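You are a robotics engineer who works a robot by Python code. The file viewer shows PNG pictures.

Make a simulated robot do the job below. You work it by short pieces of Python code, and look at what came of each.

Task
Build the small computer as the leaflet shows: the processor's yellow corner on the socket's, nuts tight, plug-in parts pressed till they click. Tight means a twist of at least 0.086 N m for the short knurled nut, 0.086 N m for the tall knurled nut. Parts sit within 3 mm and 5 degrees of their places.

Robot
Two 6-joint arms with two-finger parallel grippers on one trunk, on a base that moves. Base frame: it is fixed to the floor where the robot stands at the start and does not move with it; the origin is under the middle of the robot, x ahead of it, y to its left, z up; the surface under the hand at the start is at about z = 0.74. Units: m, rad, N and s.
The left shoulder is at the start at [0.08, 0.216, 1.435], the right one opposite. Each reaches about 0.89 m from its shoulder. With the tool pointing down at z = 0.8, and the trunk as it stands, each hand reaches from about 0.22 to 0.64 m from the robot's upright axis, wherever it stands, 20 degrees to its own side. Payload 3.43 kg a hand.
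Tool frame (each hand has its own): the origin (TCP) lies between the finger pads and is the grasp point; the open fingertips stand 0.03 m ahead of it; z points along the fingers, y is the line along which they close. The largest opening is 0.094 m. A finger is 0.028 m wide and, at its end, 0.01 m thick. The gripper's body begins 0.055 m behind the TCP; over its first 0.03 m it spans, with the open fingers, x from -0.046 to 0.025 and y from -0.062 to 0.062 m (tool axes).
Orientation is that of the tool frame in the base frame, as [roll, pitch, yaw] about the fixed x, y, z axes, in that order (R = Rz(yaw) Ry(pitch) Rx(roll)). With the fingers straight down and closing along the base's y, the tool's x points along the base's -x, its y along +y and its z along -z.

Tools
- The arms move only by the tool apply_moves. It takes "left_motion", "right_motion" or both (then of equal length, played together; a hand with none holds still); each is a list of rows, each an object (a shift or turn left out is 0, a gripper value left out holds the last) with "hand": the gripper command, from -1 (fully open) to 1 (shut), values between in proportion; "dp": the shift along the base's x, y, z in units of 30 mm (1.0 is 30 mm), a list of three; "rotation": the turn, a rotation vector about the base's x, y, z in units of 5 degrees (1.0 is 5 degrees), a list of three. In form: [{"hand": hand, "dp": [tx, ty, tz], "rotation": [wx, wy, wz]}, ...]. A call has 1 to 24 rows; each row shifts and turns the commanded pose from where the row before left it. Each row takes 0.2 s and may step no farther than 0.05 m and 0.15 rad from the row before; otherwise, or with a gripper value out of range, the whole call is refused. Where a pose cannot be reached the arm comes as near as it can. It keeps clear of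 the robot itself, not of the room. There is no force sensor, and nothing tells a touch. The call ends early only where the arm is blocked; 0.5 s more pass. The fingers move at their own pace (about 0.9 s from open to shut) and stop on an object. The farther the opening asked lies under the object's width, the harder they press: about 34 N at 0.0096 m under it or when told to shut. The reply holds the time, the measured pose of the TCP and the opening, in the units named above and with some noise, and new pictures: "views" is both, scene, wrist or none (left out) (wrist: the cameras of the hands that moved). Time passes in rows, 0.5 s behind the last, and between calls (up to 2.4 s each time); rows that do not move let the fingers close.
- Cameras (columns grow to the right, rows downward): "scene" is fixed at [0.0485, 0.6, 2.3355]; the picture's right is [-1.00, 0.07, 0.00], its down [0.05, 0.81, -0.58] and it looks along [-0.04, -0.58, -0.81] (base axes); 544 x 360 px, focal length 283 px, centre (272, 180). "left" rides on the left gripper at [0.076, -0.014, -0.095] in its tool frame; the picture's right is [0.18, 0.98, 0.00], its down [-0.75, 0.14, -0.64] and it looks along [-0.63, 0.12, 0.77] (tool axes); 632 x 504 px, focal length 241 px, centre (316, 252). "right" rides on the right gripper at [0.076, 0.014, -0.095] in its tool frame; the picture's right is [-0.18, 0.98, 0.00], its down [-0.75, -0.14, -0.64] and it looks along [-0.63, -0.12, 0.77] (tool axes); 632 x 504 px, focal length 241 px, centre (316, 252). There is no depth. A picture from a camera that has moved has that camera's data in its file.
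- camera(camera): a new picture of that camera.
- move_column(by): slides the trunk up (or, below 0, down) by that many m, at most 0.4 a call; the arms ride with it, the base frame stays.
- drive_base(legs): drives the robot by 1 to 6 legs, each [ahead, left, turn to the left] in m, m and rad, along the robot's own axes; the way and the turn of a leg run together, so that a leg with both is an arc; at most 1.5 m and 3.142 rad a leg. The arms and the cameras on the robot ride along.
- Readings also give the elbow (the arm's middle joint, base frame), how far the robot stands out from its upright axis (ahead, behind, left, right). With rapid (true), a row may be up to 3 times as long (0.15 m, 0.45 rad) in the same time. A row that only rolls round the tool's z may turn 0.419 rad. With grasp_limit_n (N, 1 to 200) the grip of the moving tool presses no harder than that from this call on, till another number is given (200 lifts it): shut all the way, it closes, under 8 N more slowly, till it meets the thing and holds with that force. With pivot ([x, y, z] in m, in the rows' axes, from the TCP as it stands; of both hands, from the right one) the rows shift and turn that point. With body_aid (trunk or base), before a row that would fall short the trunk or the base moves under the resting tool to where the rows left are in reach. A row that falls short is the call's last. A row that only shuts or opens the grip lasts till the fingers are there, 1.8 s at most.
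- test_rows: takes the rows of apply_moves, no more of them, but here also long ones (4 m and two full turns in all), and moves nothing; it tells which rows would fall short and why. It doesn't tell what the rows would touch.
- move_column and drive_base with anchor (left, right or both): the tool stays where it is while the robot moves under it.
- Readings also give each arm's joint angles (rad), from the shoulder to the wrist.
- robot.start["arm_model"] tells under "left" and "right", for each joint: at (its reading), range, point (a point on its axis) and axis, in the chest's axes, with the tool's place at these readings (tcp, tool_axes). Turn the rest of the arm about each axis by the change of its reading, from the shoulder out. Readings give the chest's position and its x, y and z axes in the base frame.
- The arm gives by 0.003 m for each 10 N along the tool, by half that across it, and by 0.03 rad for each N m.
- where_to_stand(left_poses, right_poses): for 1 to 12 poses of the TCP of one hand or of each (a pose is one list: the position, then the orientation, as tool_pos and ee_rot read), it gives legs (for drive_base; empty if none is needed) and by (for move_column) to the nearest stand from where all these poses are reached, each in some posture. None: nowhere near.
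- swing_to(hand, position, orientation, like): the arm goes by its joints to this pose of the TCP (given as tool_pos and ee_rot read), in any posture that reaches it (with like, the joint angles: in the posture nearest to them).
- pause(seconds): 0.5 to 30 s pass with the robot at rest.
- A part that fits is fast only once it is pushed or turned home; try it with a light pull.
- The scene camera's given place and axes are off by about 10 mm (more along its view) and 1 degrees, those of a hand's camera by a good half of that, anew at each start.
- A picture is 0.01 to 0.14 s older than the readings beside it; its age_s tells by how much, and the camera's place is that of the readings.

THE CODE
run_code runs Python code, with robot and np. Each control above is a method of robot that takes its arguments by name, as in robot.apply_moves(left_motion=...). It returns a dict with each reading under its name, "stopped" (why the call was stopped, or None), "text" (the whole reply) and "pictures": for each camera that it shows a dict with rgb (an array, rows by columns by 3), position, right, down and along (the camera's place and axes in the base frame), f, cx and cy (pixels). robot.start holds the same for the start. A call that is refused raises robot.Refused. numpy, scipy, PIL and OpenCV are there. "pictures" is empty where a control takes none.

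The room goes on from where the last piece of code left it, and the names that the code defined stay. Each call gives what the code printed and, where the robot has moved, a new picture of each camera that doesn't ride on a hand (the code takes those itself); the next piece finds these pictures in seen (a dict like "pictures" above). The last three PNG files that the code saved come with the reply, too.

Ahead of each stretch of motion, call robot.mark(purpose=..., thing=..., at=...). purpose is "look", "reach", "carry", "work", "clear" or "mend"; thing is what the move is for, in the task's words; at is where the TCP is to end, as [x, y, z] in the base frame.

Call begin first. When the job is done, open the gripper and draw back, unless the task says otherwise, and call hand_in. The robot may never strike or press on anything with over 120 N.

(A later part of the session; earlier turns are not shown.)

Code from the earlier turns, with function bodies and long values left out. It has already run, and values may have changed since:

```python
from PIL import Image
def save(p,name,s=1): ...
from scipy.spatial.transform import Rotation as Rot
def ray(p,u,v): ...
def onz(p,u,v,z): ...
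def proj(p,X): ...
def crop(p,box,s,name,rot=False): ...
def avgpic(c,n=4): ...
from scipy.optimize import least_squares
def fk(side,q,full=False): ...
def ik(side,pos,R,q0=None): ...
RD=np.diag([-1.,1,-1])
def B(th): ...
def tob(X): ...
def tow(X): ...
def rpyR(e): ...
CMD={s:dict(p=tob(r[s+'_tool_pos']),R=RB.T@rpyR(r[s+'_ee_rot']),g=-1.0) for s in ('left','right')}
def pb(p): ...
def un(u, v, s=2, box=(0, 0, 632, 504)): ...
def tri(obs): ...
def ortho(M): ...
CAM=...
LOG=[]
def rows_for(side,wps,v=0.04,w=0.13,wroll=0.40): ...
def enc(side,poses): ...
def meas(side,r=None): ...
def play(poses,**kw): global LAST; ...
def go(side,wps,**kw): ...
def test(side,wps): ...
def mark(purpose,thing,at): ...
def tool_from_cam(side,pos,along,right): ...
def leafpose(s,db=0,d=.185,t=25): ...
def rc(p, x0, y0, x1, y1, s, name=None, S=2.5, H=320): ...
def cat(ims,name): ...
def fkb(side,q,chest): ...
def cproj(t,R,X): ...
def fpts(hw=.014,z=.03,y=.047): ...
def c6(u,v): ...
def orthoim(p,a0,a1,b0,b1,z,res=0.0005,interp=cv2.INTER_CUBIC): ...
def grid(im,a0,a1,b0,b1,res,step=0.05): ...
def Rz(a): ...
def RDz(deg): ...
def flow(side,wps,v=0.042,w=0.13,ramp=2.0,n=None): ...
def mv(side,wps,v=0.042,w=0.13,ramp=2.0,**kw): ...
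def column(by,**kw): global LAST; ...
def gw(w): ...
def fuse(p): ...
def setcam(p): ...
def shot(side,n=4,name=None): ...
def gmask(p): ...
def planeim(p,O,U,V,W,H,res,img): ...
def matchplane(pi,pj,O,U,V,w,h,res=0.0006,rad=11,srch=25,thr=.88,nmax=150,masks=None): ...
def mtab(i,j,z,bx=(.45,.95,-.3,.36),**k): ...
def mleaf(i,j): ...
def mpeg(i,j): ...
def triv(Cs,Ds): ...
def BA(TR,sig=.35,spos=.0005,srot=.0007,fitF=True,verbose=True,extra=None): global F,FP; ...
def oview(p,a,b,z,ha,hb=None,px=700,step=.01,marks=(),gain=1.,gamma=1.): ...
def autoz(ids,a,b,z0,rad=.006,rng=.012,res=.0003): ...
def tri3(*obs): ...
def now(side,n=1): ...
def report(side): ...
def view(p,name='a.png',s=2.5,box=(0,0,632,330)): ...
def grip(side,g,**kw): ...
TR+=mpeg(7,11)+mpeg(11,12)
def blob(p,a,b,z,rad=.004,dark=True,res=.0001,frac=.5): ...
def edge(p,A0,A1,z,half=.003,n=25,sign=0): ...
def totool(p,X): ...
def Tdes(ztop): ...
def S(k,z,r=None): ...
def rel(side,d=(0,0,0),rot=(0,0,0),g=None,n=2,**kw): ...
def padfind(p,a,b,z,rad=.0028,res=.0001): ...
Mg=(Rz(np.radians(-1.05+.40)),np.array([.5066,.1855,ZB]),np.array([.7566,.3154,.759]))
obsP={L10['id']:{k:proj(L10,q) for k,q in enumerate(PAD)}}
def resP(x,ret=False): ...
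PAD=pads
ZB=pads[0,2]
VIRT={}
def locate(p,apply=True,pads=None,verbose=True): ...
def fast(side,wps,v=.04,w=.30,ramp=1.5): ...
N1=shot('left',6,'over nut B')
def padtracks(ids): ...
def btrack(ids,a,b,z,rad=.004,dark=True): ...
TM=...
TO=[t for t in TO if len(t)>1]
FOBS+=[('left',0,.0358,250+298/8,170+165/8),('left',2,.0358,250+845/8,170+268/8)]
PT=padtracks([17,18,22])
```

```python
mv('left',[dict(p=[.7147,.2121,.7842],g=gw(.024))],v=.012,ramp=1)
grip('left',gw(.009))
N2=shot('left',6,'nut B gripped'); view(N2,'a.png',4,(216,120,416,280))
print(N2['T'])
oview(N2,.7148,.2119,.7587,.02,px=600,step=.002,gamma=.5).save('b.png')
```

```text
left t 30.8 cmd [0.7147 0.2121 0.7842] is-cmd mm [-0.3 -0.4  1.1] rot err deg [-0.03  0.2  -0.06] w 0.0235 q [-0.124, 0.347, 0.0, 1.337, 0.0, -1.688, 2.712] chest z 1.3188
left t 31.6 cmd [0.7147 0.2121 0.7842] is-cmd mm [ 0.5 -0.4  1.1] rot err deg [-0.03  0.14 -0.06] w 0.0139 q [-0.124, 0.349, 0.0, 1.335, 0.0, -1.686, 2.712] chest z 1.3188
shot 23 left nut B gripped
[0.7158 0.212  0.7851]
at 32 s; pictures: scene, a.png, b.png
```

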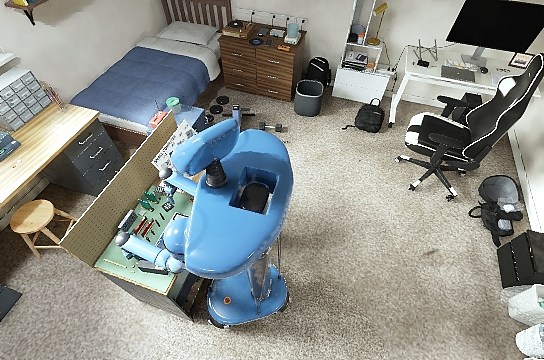

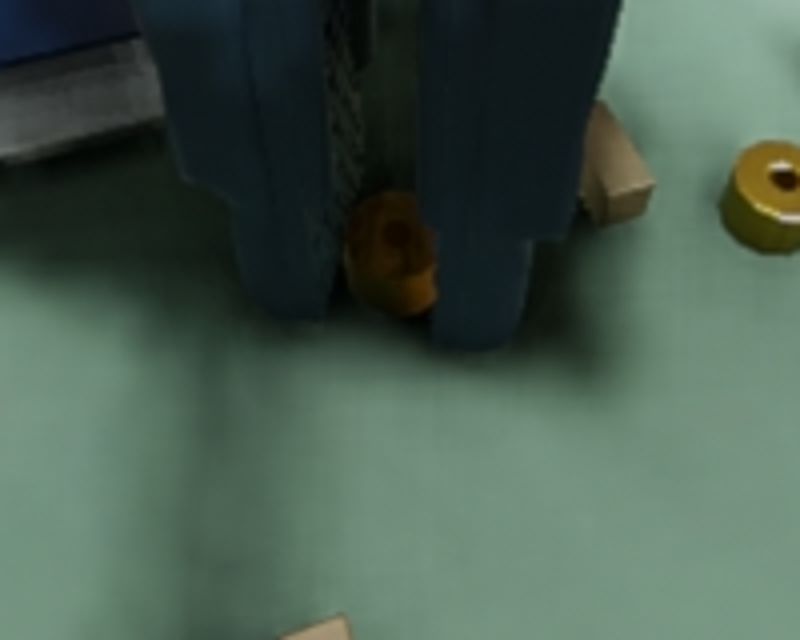

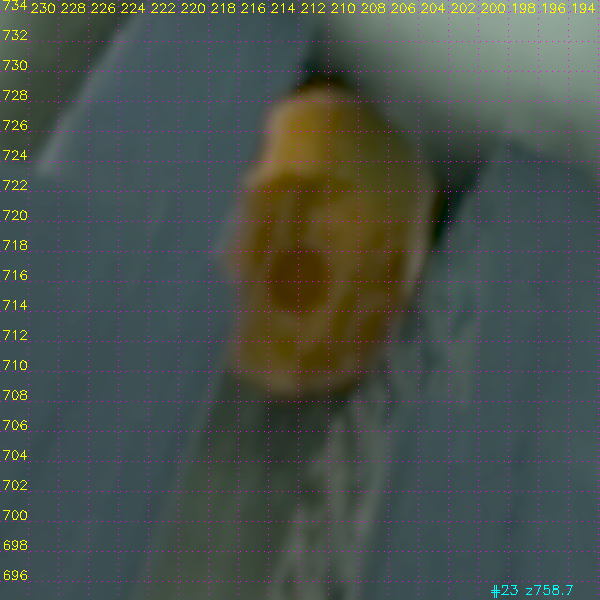

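```python
def refit_board(newids):
    global PAD,ZB
    ob={i:obsP[i] for i in (5,7,11)}
    for i in newids:
        Xs,O=LOG[i]['padobs']; ob[i]={int(np.linalg.norm(PAD-x,axis=1).argmin()):o for x,o in zip(Xs,O)}
    ids=list(ob); P0=PAD.copy(); Z0=.7642
    def resP(x,ret=False):
        zb=Z0+x[0]*1e-3; pads=np.c_[P0[:,:2]+x[5+6*len(ids):].reshape(-1,2)*1e-3,np.full(len(P0),zb)]
        Ro=Rz(x[4]*1e-2)@Mg[0]; old=(pads-Mg[1]-[0,0,x[0]*1e-3])@Ro+Mg[2]+x[1:4]*1e-3; r=[]; out={}
        for n,i in enumerate(ids):
            p=LOG[i]; e=x[5+6*n:11+6*n]; T=p['T0']+e[:3]*4e-4; R=Rot.from_rotvec(e[3:]*7e-4).as_matrix()@p['Rt0']; c=CAM[p['side']]
            ks=list(ob[i]); X=(pads if i>15 else old)[ks]
            rr=(cproj(T+R@c['t'],R@c['R'],X)-np.array([ob[i][k] for k in ks])); r+=[rr.ravel()/.25,e]
            out[i]=(T,R,np.sqrt((rr**2).mean()))
        if ret: return pads,Ro,out
        return np.concatenate(r)
    s=least_squares(resP,np.zeros(5+6*len(ids)+2*len(PAD)),loss='soft_l1'); pads,Ro,out=resP(s.x,True)
    print('zb',pads[0,2],'mean shift',(pads-PAD).mean(0)*1e3,'yaw change',np.degrees(np.arctan2(Ro[1,0],Ro[0,0])))
    for n,i in enumerate(ids):
        T,R,e=out[i]; print(i,(s.x[5+6*n:8+6*n]*.4).round(1),e.round(2),end='; ')
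        if i<15: T=Ro@(T-Mg[2]-s.x[1:4]*1e-3)+Mg[1]+[0,0,s.x[0]*1e-3]; R=Ro@R; p=LOG[VIRT[i]]
        else: p=LOG[i]; p['padobs']=(pads[list(ob[i])],np.array(list(ob[i].values())))
        p['T']=T;p['Rt']=R;setcam(p)
    PAD=pads; ZB=pads[0,2]
refit_board([17,18,22])
cat([oview(LOG[i],.640,.1825,.775,.012,px=450,step=.002,gamma=.9) for i in (17,18,0,9)],'a.png')
cat([oview(LOG[i],.507,.1855,.775,.012,px=450,step=.002,gamma=.7) for i in (17,18,16,10)],'b.png')
cat([oview(LOG[i],.657,.029,.775,.012,px=450,step=.002,gamma=.9) for i in (17,18,0,6)],'c.png')
```

```text
zb 0.7646383689743484 mean shift [-0.4132  0.1824  0.4236] yaw change -0.8092630843949145
5 [-0.2 -0.5 -0.2] 0.12; 7 [ 0.3  0.1 -0. ] 0.07; 11 [-0.1  0.3  0.3] 0.13; 17 [-0.5 -0.2 -0.2] 0.07; 18 [0.2 0.3 0. ] 0.05; 22 [ 0.2 -0.1  0.2] 0.11;
at 32 s; pictures: a.png, b.png, c.png
```

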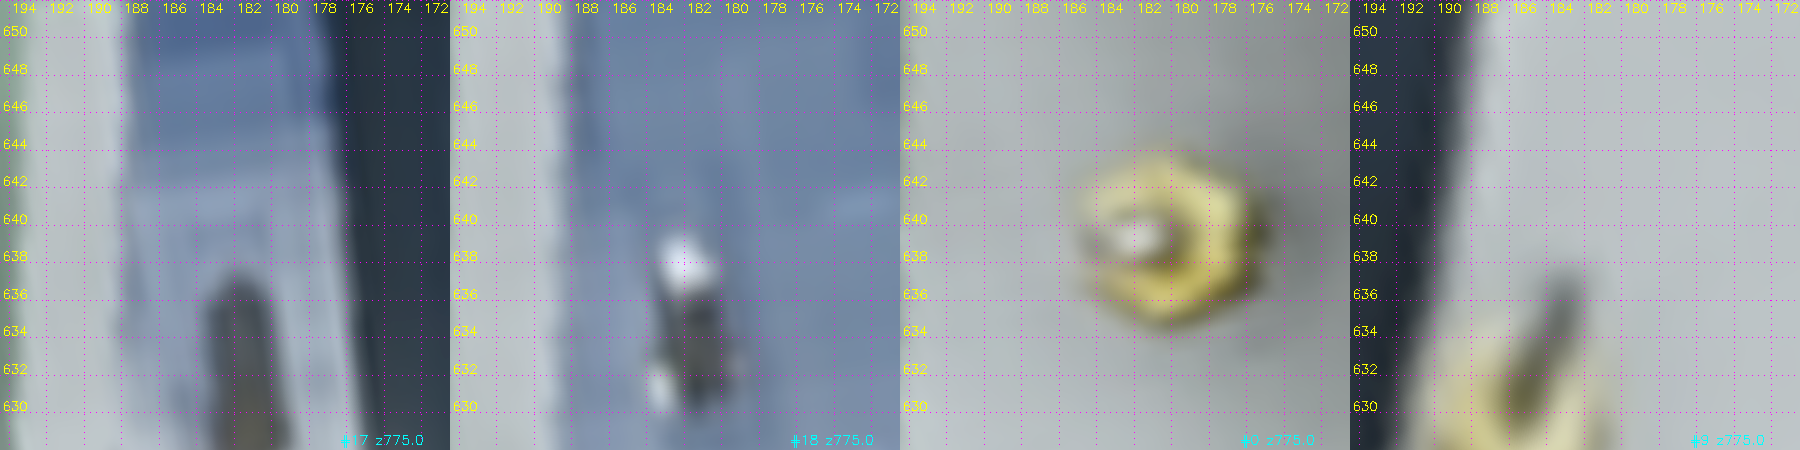

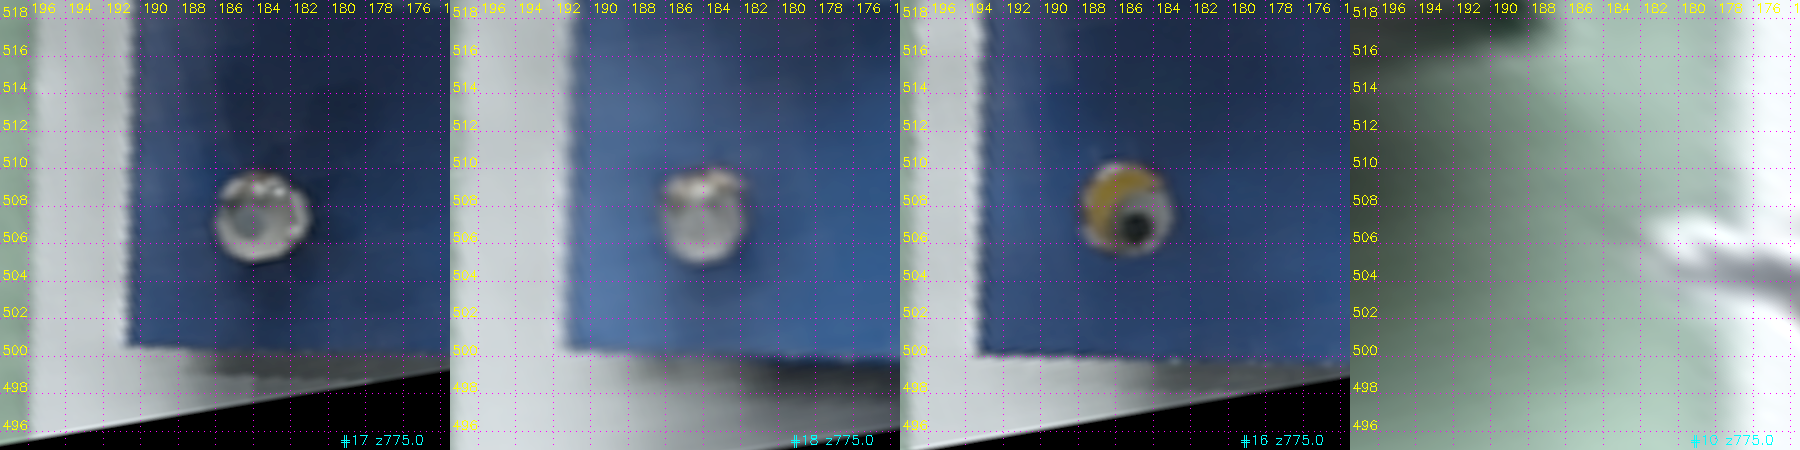

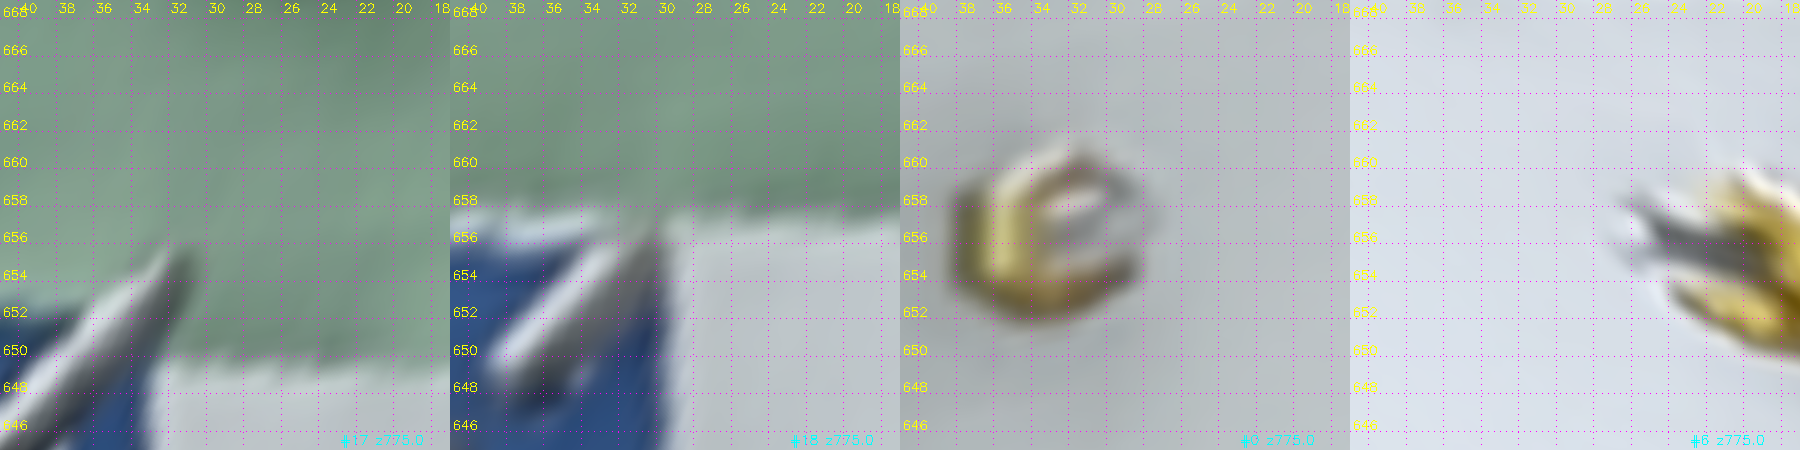

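```python
STUD=np.array([[.5070,.1856,.7725],[.5040,.0316,.7725],[.6577,.0288,.7725],[.6394,.1830,.7725]])
nut_t=totool(N2,[.7161,.2120,.7587]); print(nut_t)
def nutT(k,zbot,R,nt,h=.009):
    return np.r_[STUD[k][:2],zbot+h]-R@nt
R_=RDz(158); T=nutT(3,.7755,R_,nut_t)
mark('carry','short knurled nut',T-[0,0,.01])
mv('left',[dict(p=[.712,.211,.81],v=.02),dict(p=[.69,.2,.819],R=R_),dict(p=T+[.004,.001,.006]),dict(p=T,v=.008)],v=.03,ramp=1.5)
N3=shot('left',6,'nut over BL'); locate(N3); view(N3)
nw=N3['T']+N3['Rt']@nut_t; print('nut top',nw,'off',(nw-STUD[3])*1e3)
cat([oview(N3,*STUD[3],.02,px=700,step=.002,gamma=.5,marks=[list(STUD[3]),list(nw)+[.0022]])],'b.png')
```

```text
[ 0.0003 -0.0002  0.0264]
left t 33.4 cmd [0.639  0.1829 0.8109] is-cmd mm [ 1.  -1.1  0.4] rot err deg [ 0.06 -0.16 -0.05] w 0.0139 q [-0.215, 0.15, 0.0, 1.695, -0.002, -1.841, 2.943] chest z 1.3188
shot 24 left nut over BL
locate 24 12 pads; med px 0.09 shift mm [0.15 0.31 0.32] deg [-0.    0.    0.02]
nut top [0.6407 0.1824 0.7854] off [ 1.3412 -0.6368 12.9222]
at 33 s; pictures: scene, a.png, b.png
```

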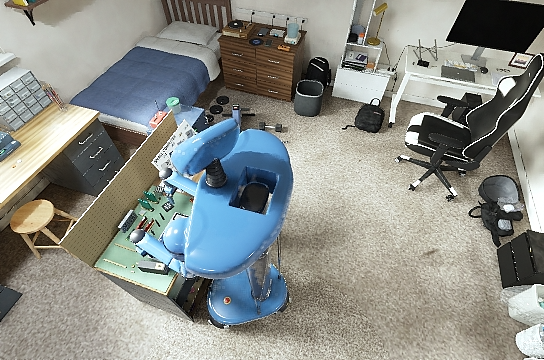

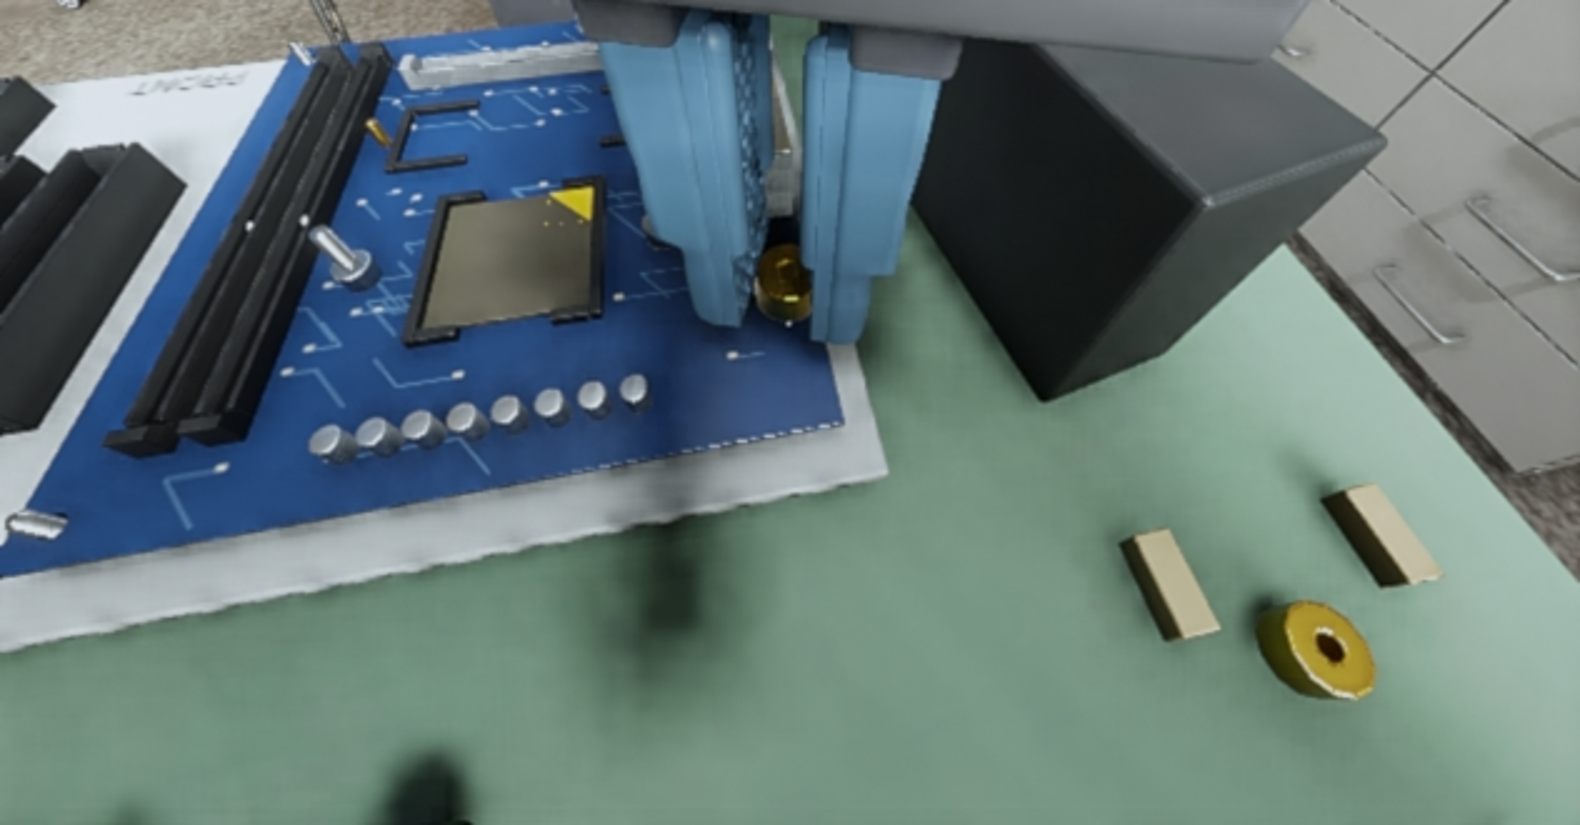

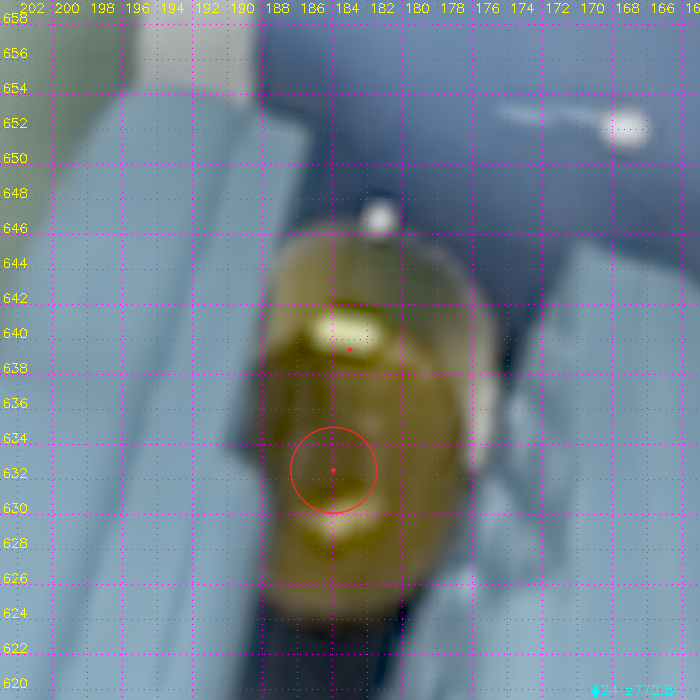

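```python
rel('left',(-.9,.45,-3),n=1)
T_,R_=now('left'); print('off',(T_+R_@nut_t-STUD[3])*1e3)
rel('left',(0,0,-6),n=2)
N4=shot('left',4,'nut on BL'); locate(N4)
nw=N4['T']+N4['Rt']@nut_t; print('nut top',nw,'off',(nw-STUD[3])*1e3)
view(N4,'a.png',5,(236,130,396,270))
```

```text
left t 34.1 cmd [0.6381 0.1834 0.8079] is-cmd mm [ 0.7 -1.6  1.4] rot err deg [ 0.06 -0.17 -0.05] w 0.0139 q [-0.215, 0.147, 0.0, 1.691, -0.002, -1.834, 2.943] chest z 1.3188
off [-0.0711 -1.0852 10.3724]
left t 34.8 cmd [0.6381 0.1834 0.8019] is-cmd mm [ 0.7 -0.4  2.2] rot err deg [ 0.02 -0.11 -0.01] w 0.0135 q [-0.213, 0.145, 0.0, 1.676, 0.0, -1.819, 2.943] chest z 1.3189
shot 25 left nut on BL
locate 25 11 pads; med px 0.07 shift mm [ 0.1  -0.43  0.19] deg [-0.   -0.01 -0.01]
nut top [0.6398 0.1826 0.7776] off [ 0.3881 -0.4087  5.1444]
at 35 s; pictures: scene, a.png
```

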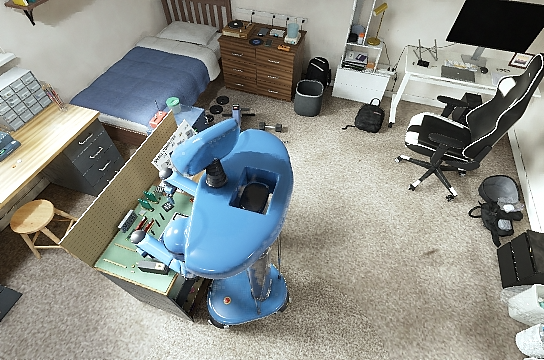

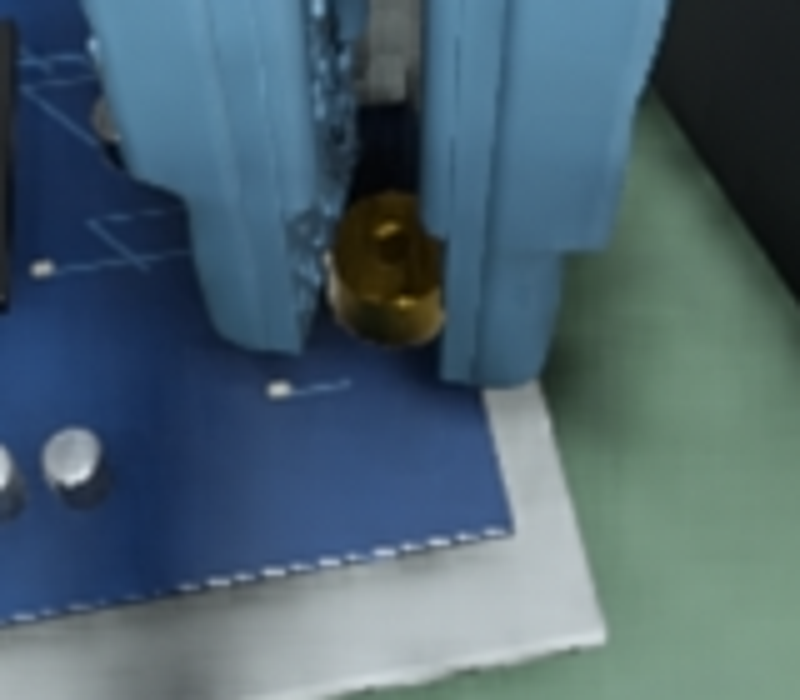

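```python
def yawof(R): return np.degrees(np.arctan2(*(R@RD.T)[[1,0],0]))
def roll(side,deg,dz=0,center=None,g=None,step=22.,ease=True):
    """turn about the vertical through center (default: the TCP); dz in mm"""
    c=CMD[side]; n=max(1,int(np.ceil(abs(deg)/step))); cen=c['p'].copy() if center is None else np.r_[center[:2],c['p'][2]]; out=[]
    for i in range(1,n+1):
        Rr=Rz(np.radians(deg*i/n)); out.append((cen+Rr@(c['p']-cen)+[0,0,dz*1e-3*i/n],Rr@c['R'],c['g'] if g is None else g))
    return out
mark('work','short knurled nut',CMD['left']['p']-[0,0,.003])
play({'left':roll('left',-160,-1.0)},rapid=True)
N5=shot('left',4,'nut turn'); locate(N5)
nw=N5['T']+N5['Rt']@nut_t; print('nut top',nw,'off',(nw-STUD[3])*1e3)
view(N5,'a.png',5,(236,130,396,270))
```

```text
left t 37.0 cmd [0.6381 0.1834 0.8009] is-cmd mm [ 2.7 -1.1  3. ] rot err deg [-0.12 -0.38 -0.03] w 0.0134 q [-0.213, 0.145, 0.0, 1.676, 0.002, -1.813, 0.15] chest z 1.3198
shot 26 left nut turn
locate 26 14 pads; med px 0.14 shift mm [ 0.14  0.04 -0.15] deg [0.01 0.01 0.03]
nut top [0.6404 0.182  0.7772] off [ 0.9699 -0.9918  4.7453]
at 37 s; pictures: scene, a.png
```

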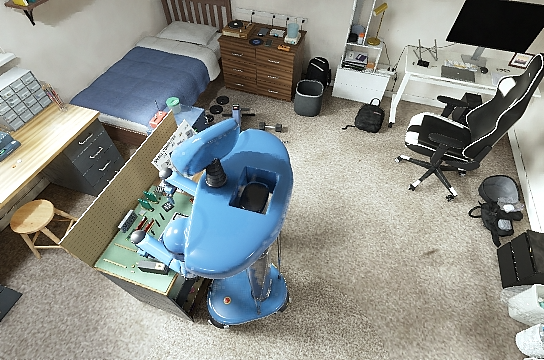

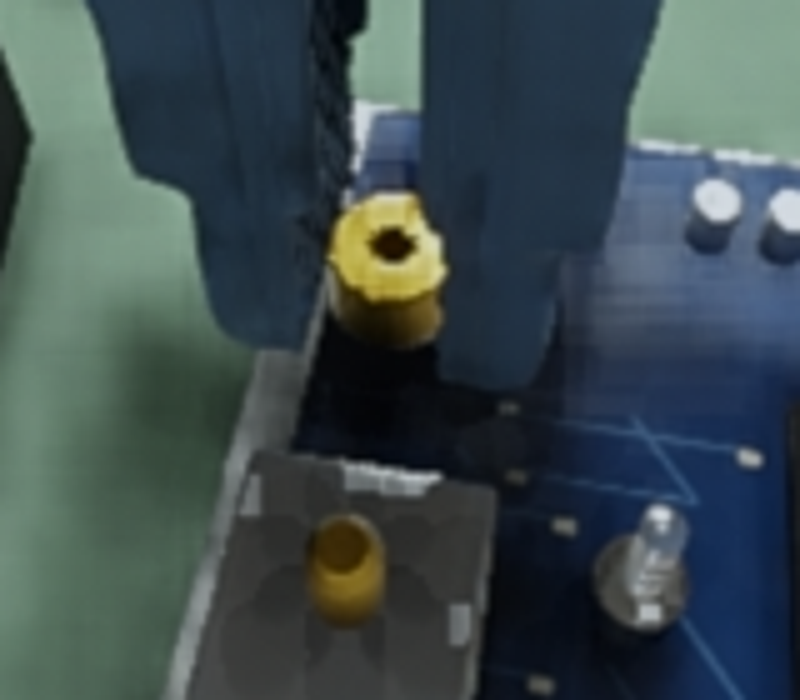

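```python
def toolview(p,zt,half=.012,px=450,gamma=.7,step=.002,cx=0,cy=0):
    q=dict(p); s=p['side']; q['position']=RD@CAM[s]['t']; q['right'],q['down'],q['along']=(RD@CAM[s]['R']).T
    return oview(q,-cx,cy,-zt,half,px=px,step=step,gamma=gamma)
cat([toolview(p,.0264) for p in (N2,N3,N4,N5)],'a.png')
cat([oview(N5,.64,.183,.7772,.014,px=600,step=.002,gamma=.6),oview(N5,.64,.183,.7682,.014,px=600,step=.002,gamma=.45),oview(N5,.60,.11,ZB,.09,px=600,gamma=.7)],'b.png')
print(edge(N5,[.6755,.03],[.6768,.10],.753,.003), edge(N3,[.6765,.08],[.6783,.18],.753,.003), edge(N4,[.6765,.1],[.6783,.18],.753,.003))
```

```text
(array([674.82,  30.01, 753.  ]), array([676.56, 100.  , 753.  ]), np.float64(88.57), np.float64(0.39)) (array([677.04,  79.99, 753.  ]), array([678.72, 179.99, 753.  ]), np.float64(89.04), np.float64(0.21)) (array([677.39,  99.98, 753.  ]), array([678.78, 179.99, 753.  ]), np.float64(89.0), np.float64(0.19))
at 37 s; pictures: a.png, b.png
```

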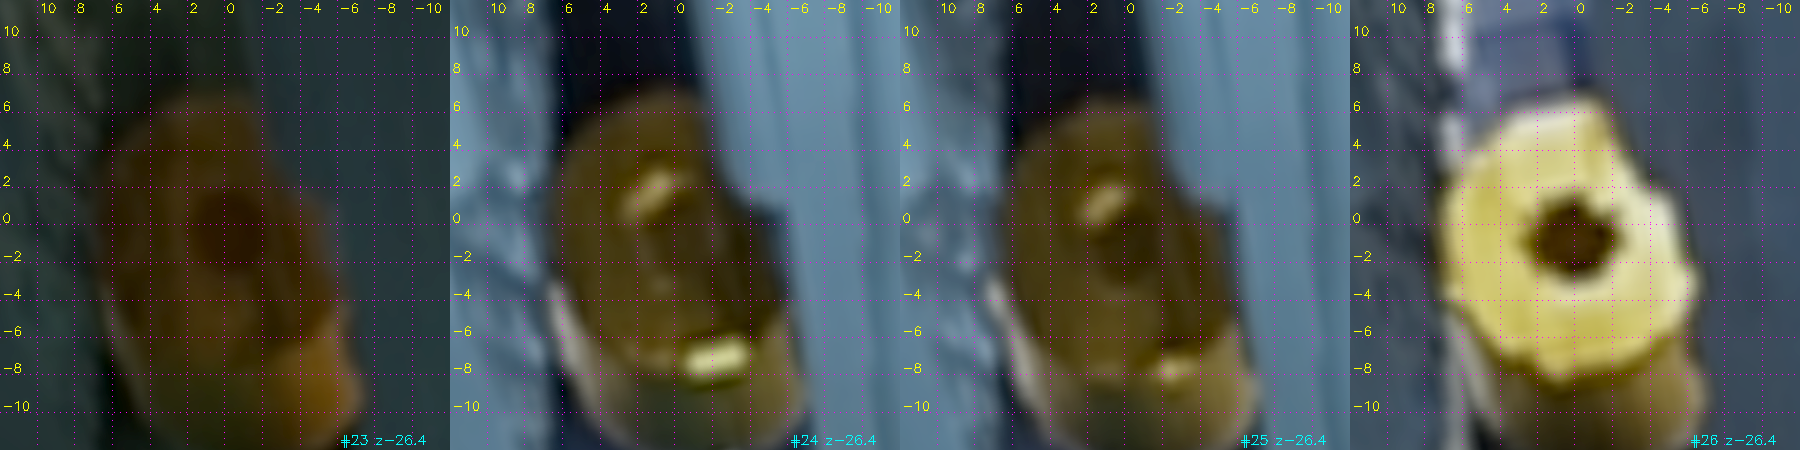

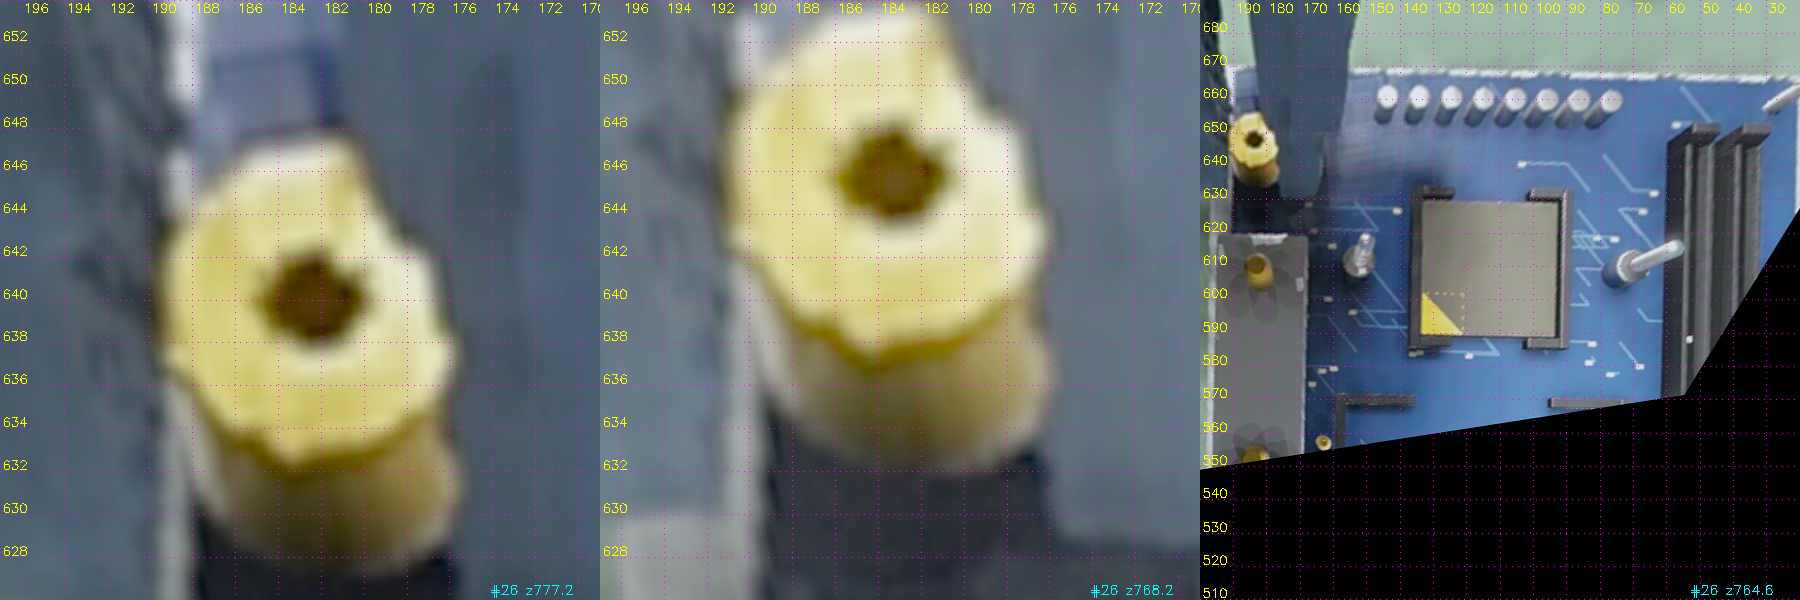

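```python
nut_t=np.array([.0007,0,.0264])
def screw(side,deg,dz,nt,axis=None,step=22.,**kw):
    c=CMD[side]; cen=(c['p']+c['R']@nt); ps=roll(side,deg,dz,cen,step=step)
    if axis is not None:
        sh=np.r_[np.array(axis)[:2]-cen[:2],0]; ps=[(p+sh*min(1,(i+1)/2),R,g) for i,(p,R,g) in enumerate(ps)]
    return play({side:ps},rapid=True,**kw)
print(CMD['left']['p']+CMD['left']['R']@nut_t)
screw('left',-175,-0.3,nut_t,axis=[.6388,.1830])
N6=shot('left',4,'nut turn'); locate(N6)
nw=N6['T']+N6['Rt']@nut_t; print('nut top',nw)
cat([toolview(N6,.0264,px=600),Image.fromarray(N6['rgb']).crop((236,130,396,270)).rotate(180).resize((686,600),Image.BICUBIC)],'a.png')
```

```text
[0.6374 0.1834 0.7745]
left t 39.1 cmd [0.6381 0.183  0.8006] is-cmd mm [ 0.8 -0.4  2.3] rot err deg [-0.08 -0.3  -0.41] w 0.0134 q [-0.213, 0.141, 0.0, 1.677, 0.002, -1.813, -2.911] chest z 1.3198
shot 27 left nut turn
locate 27 5 pads; med px 0.10 shift mm [-0.37  0.04  0.15] deg [-0.  0. -0.]
nut top [0.64   0.1825 0.7768]
at 39 s; pictures: scene, a.png
```

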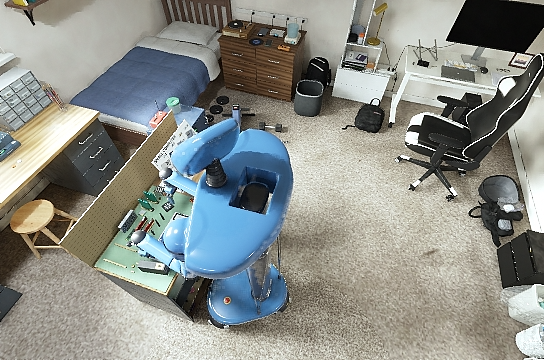

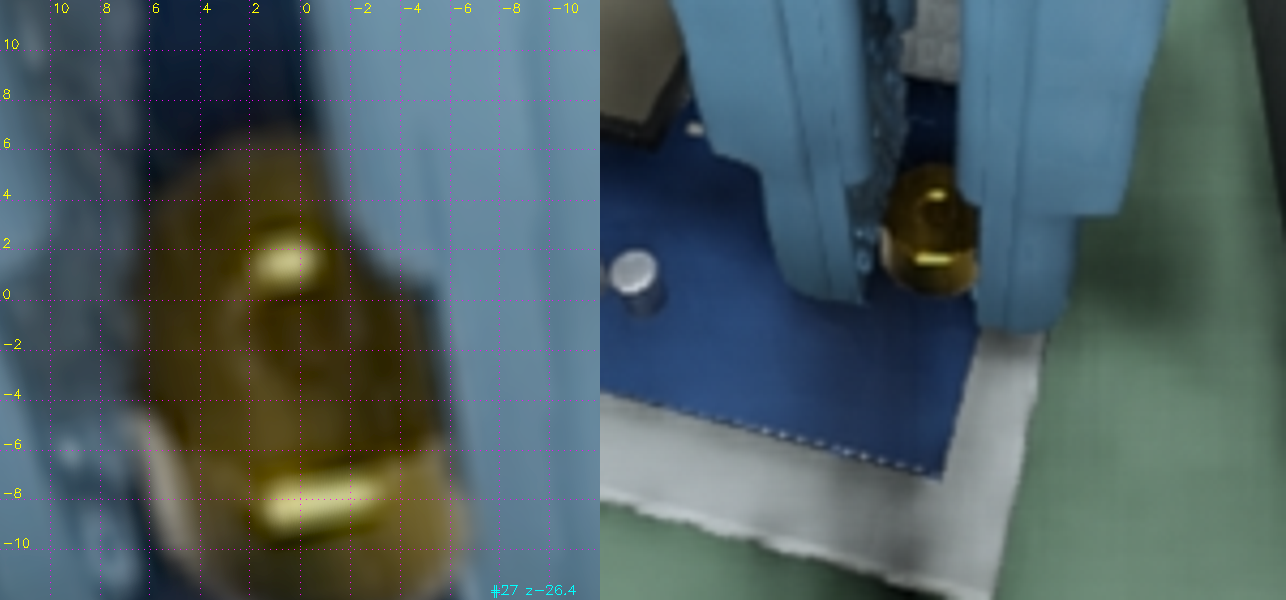

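```python
def playr(poses):
    try: return play({s:list(v) for s,v in poses.items()})
    except robot.Refused as e:
        print('refused:',e); return play(poses,rapid=True)
def chain(side,*fns):
    """fns build pose lists one after the other from the commanded pose"""
    keep=dict(CMD[side]); out=[]
    for f in fns:
        ps=f(); out+=ps; CMD[side]=dict(p=ps[-1][0],R=ps[-1][1],g=ps[-1][2])
    CMD[side]=keep; return out
def hold(side,g,n=1): c=CMD[side]; return [(c['p'].copy(),c['R'].copy(),g)]*n
def rollto(side,deg,pend,g=None,step=23.5,arc=0.):
    c=CMD[side]; n=max(1,int(np.ceil(abs(deg)/step))); out=[]
    for i in range(1,n+1):
        t=i/n; out.append((c['p']+(np.array(pend)-c['p'])*t+[0,0,arc*min(1,i/2,(n-i)/2)],Rz(np.radians(deg*t))@c['R'],c['g'] if g is None else g))
    return out
ps=chain('left',lambda:hold('left',gw(.0195)),lambda:rollto('left',335,[.6395,.183,.8025],arc=.002))
playr({'left':ps})
N7=shot('left',4,'nut regrip'); locate(N7); print(N7['T'])
cat([oview(N7,.64,.1825,.7768,.014,px=600,step=.002,gamma=.6),Image.fromarray(N7['rgb']).crop((236,130,396,270)).rotate(180).resize((686,600),Image.BICUBIC)],'a.png')
```

```text
left t 43.0 cmd [0.6395 0.183  0.8025] is-cmd mm [0.  0.3 0.9] rot err deg [-0.06  0.16 -0.02] w 0.0193 q [-0.211, 0.148, 0.0, 1.669, 0.002, -1.82, 2.941] chest z 1.3198
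shot 28 left nut regrip
locate 28 11 pads; med px 0.09 shift mm [-0.15 -0.13  0.25] deg [-0.    0.   -0.01]
[0.6399 0.1832 0.8034]
at 43 s; pictures: scene, a.png
```

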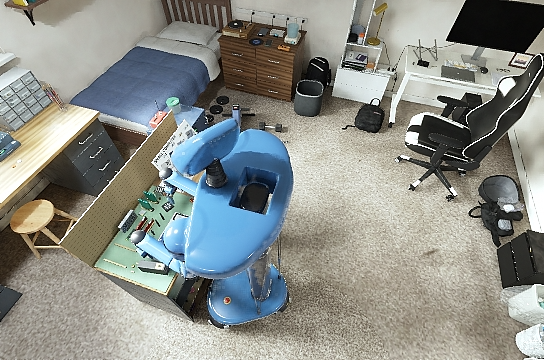

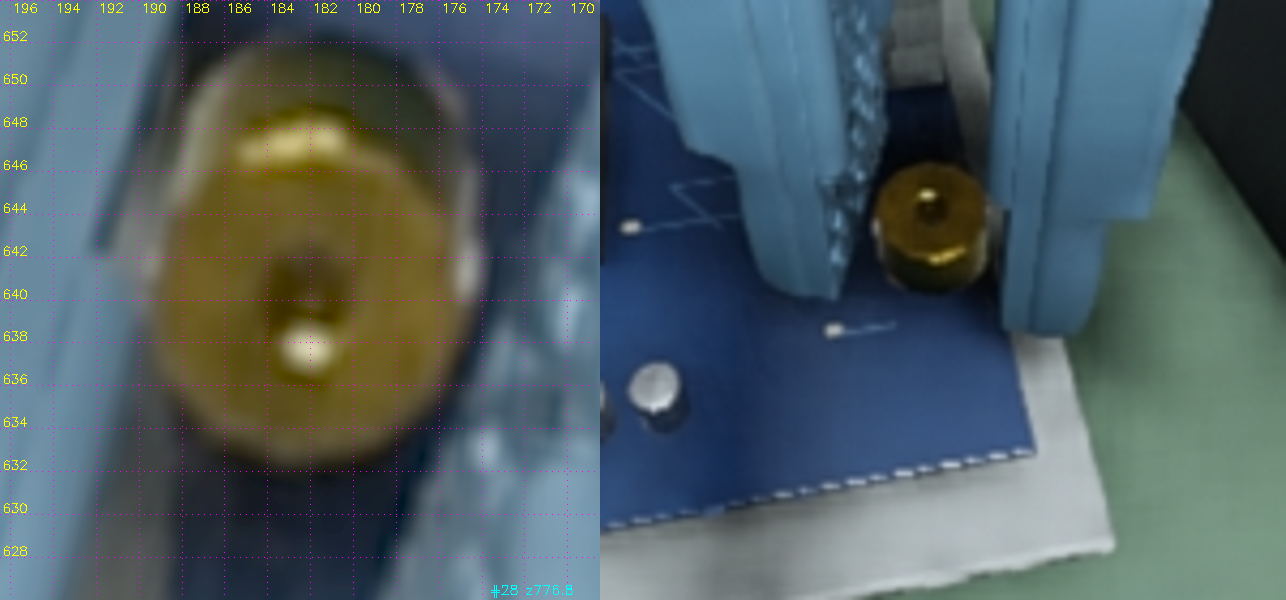

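```python
GN=gw(.008); GO=gw(.0195)
def nutz(p,ax,z0,gamma=.6,px=450):
    return oview(p,ax[0],ax[1],z0,.012,px=px,step=.002,gamma=gamma,marks=[[ax[0],ax[1],z0,.007],[ax[0],ax[1],z0,.0021]])
AX=[.6400,.1823]
rel('left',(0,-.6,0),g=GN,n=1)
grip('left',GN)
playr({'left':rollto('left',-335,CMD['left']['p']+[0,0,-.0009])})
N8=shot('left',4,'nut turn'); locate(N8); print(N8['T'])
cat([nutz(N8,AX,.776),toolview(N8,.0264)],'a.png')
```

```text
left t 44.4 cmd [0.6395 0.1824 0.8025] is-cmd mm [ 0.5 -0.5  2.6] rot err deg [ 0.02  0.11 -0.06] w 0.0139 q [-0.215, 0.15, 0.0, 1.67, 0.0, -1.822, 2.943] chest z 1.3199
left t 44.7 cmd [0.6395 0.1824 0.8025] is-cmd mm [ 0.8 -0.5  2.5] rot err deg [-0.01  0.03 -0.06] w 0.0139 q [-0.215, 0.15, 0.0, 1.67, 0.0, -1.82, 2.943] chest z 1.3199
left t 48.1 cmd [0.6395 0.1824 0.8016] is-cmd mm [ 0.2 -0.1  2. ] rot err deg [ 0.21 -0.08  0.08] w 0.0139 q [-0.215, 0.148, 0.0, 1.67, -0.003, -1.817, -2.902] chest z 1.3199
shot 29 left nut turn
locate 29 5 pads; med px 0.10 shift mm [-0.13 -0.26  0.24] deg [-0.01 -0.    0.  ]
[0.6402 0.1821 0.8037]
at 48 s; pictures: scene, a.png
```

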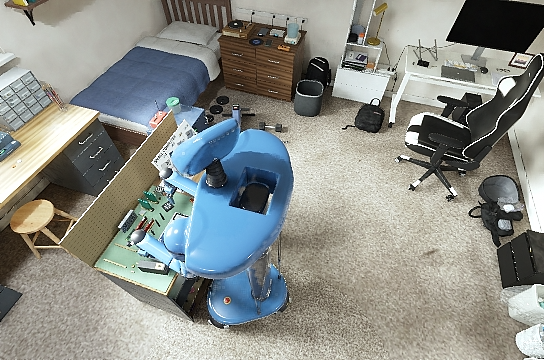

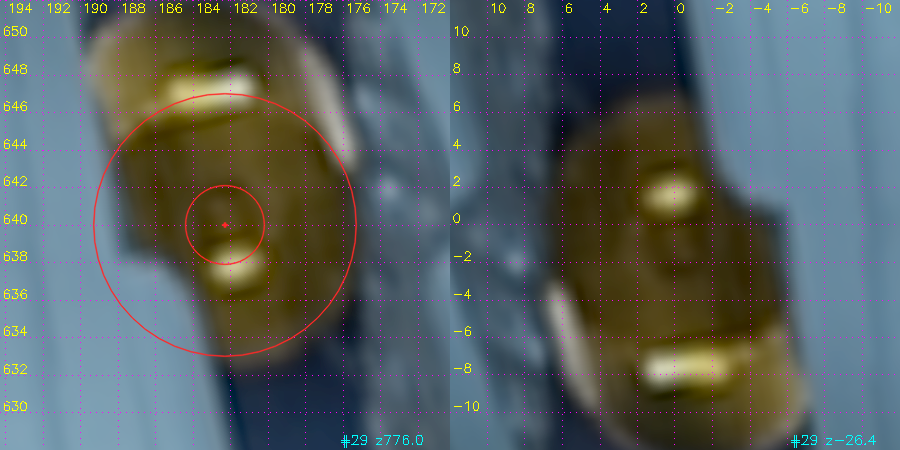

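```python
def stroke(side,ax,zc,deg=335,dz=-.0009,gn=None,arc=.002,back=None):
    ps=chain(side,lambda:hold(side,GO),lambda:rollto(side,back or deg,[ax[0],ax[1],zc],arc=arc),lambda:hold(side,gn or GN),lambda:rollto(side,-deg,[ax[0],ax[1],zc+dz]))
    n=int(np.ceil((back or deg)/23.5))+2
    playr({side:ps[:n]}); playr({side:ps[n:]})
    p=shot(side,4,'nut turn'); locate(p); print(p['T']); return p
N9=stroke('left',[.6395,.1824],.8007)
cat([nutz(N8,AX,.776),nutz(N9,AX,.7751),toolview(N9,.0264)],'a.png')
```

```text
left t 52.9 cmd [0.6395 0.1824 0.8007] is-cmd mm [ 0.3 -0.2 -0.9] rot err deg [0.09 0.26 0.08] w 0.0134 q [-0.213, 0.148, 0.0, 1.656, 0.0, -1.81, 2.944] chest z 1.3198
left t 56.3 cmd [0.6395 0.1824 0.7998] is-cmd mm [ 0.2 -0.2 -0.6] rot err deg [0.04 0.22 0.01] w 0.0134 q [-0.213, 0.15, 0.0, 1.653, 0.0, -1.808, -2.904] chest z 1.3199
shot 30 left nut turn
locate 30 5 pads; med px 0.02 shift mm [ 0.1   0.05 -0.3 ] deg [0. 0. 0.]
[0.6401 0.1822 0.799 ]
at 56 s; pictures: scene, a.png
```

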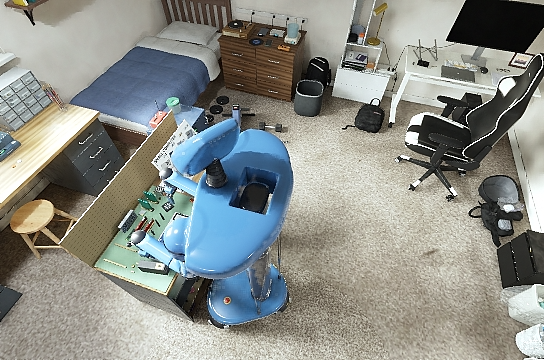

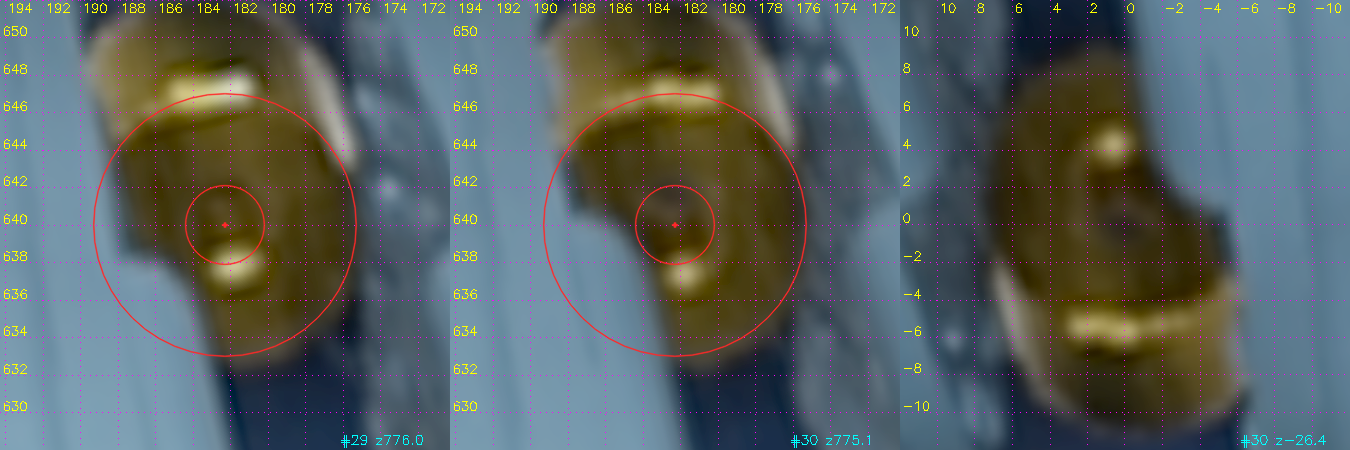

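```python
N10=stroke('left',[.6398,.1824],.8008,dz=-.0007)
N11=stroke('left',[.6398,.1824],.8003,dz=-.0007)
cat([nutz(N9,AX,.7754),nutz(N10,AX,.7747),nutz(N11,AX,.7740)],'a.png')
```

```text
left t 61.5 cmd [0.6398 0.1824 0.8008] is-cmd mm [-0.3  0.  -0.7] rot err deg [-0.11  0.28  0.07] w 0.014 q [-0.213, 0.148, 0.0, 1.66, 0.002, -1.812, 2.943] chest z 1.3198
left t 65.5 cmd [0.6398 0.1824 0.8001] is-cmd mm [-0.5 -0.4 -0.9] rot err deg [ 0.15  0.28 -0.1 ] w 0.014 q [-0.215, 0.148, 0.0, 1.658, -0.002, -1.812, -2.904] chest z 1.3194
shot 31 left nut turn
locate 31 5 pads; med px 0.08 shift mm [-0.12 -0.15 -0.11] deg [ 0. -0. -0.]
[0.6397 0.1821 0.7994]
left t 70.3 cmd [0.6398 0.1824 0.8003] is-cmd mm [-0.4 -0.   1.9] rot err deg [ 0.13  0.29 -0.2 ] w 0.0134 q [-0.213, 0.15, 0.0, 1.663, -0.002, -1.819, 2.939] chest z 1.3193
left t 73.9 cmd [0.6398 0.1824 0.7996] is-cmd mm [-0.4 -0.1  2.6] rot err deg [-0.03  0.21 -0.25] w 0.014 q [-0.213, 0.15, 0.0, 1.663, 0.0, -1.817, -2.909] chest z 1.3194
shot 32 left nut turn
locate 32 5 pads; med px 0.10 shift mm [ 0.09 -0.17 -0.06] deg [-0.    0.    0.01]
[0.6398 0.1823 0.8021]
at 74 s; pictures: scene, a.png
```

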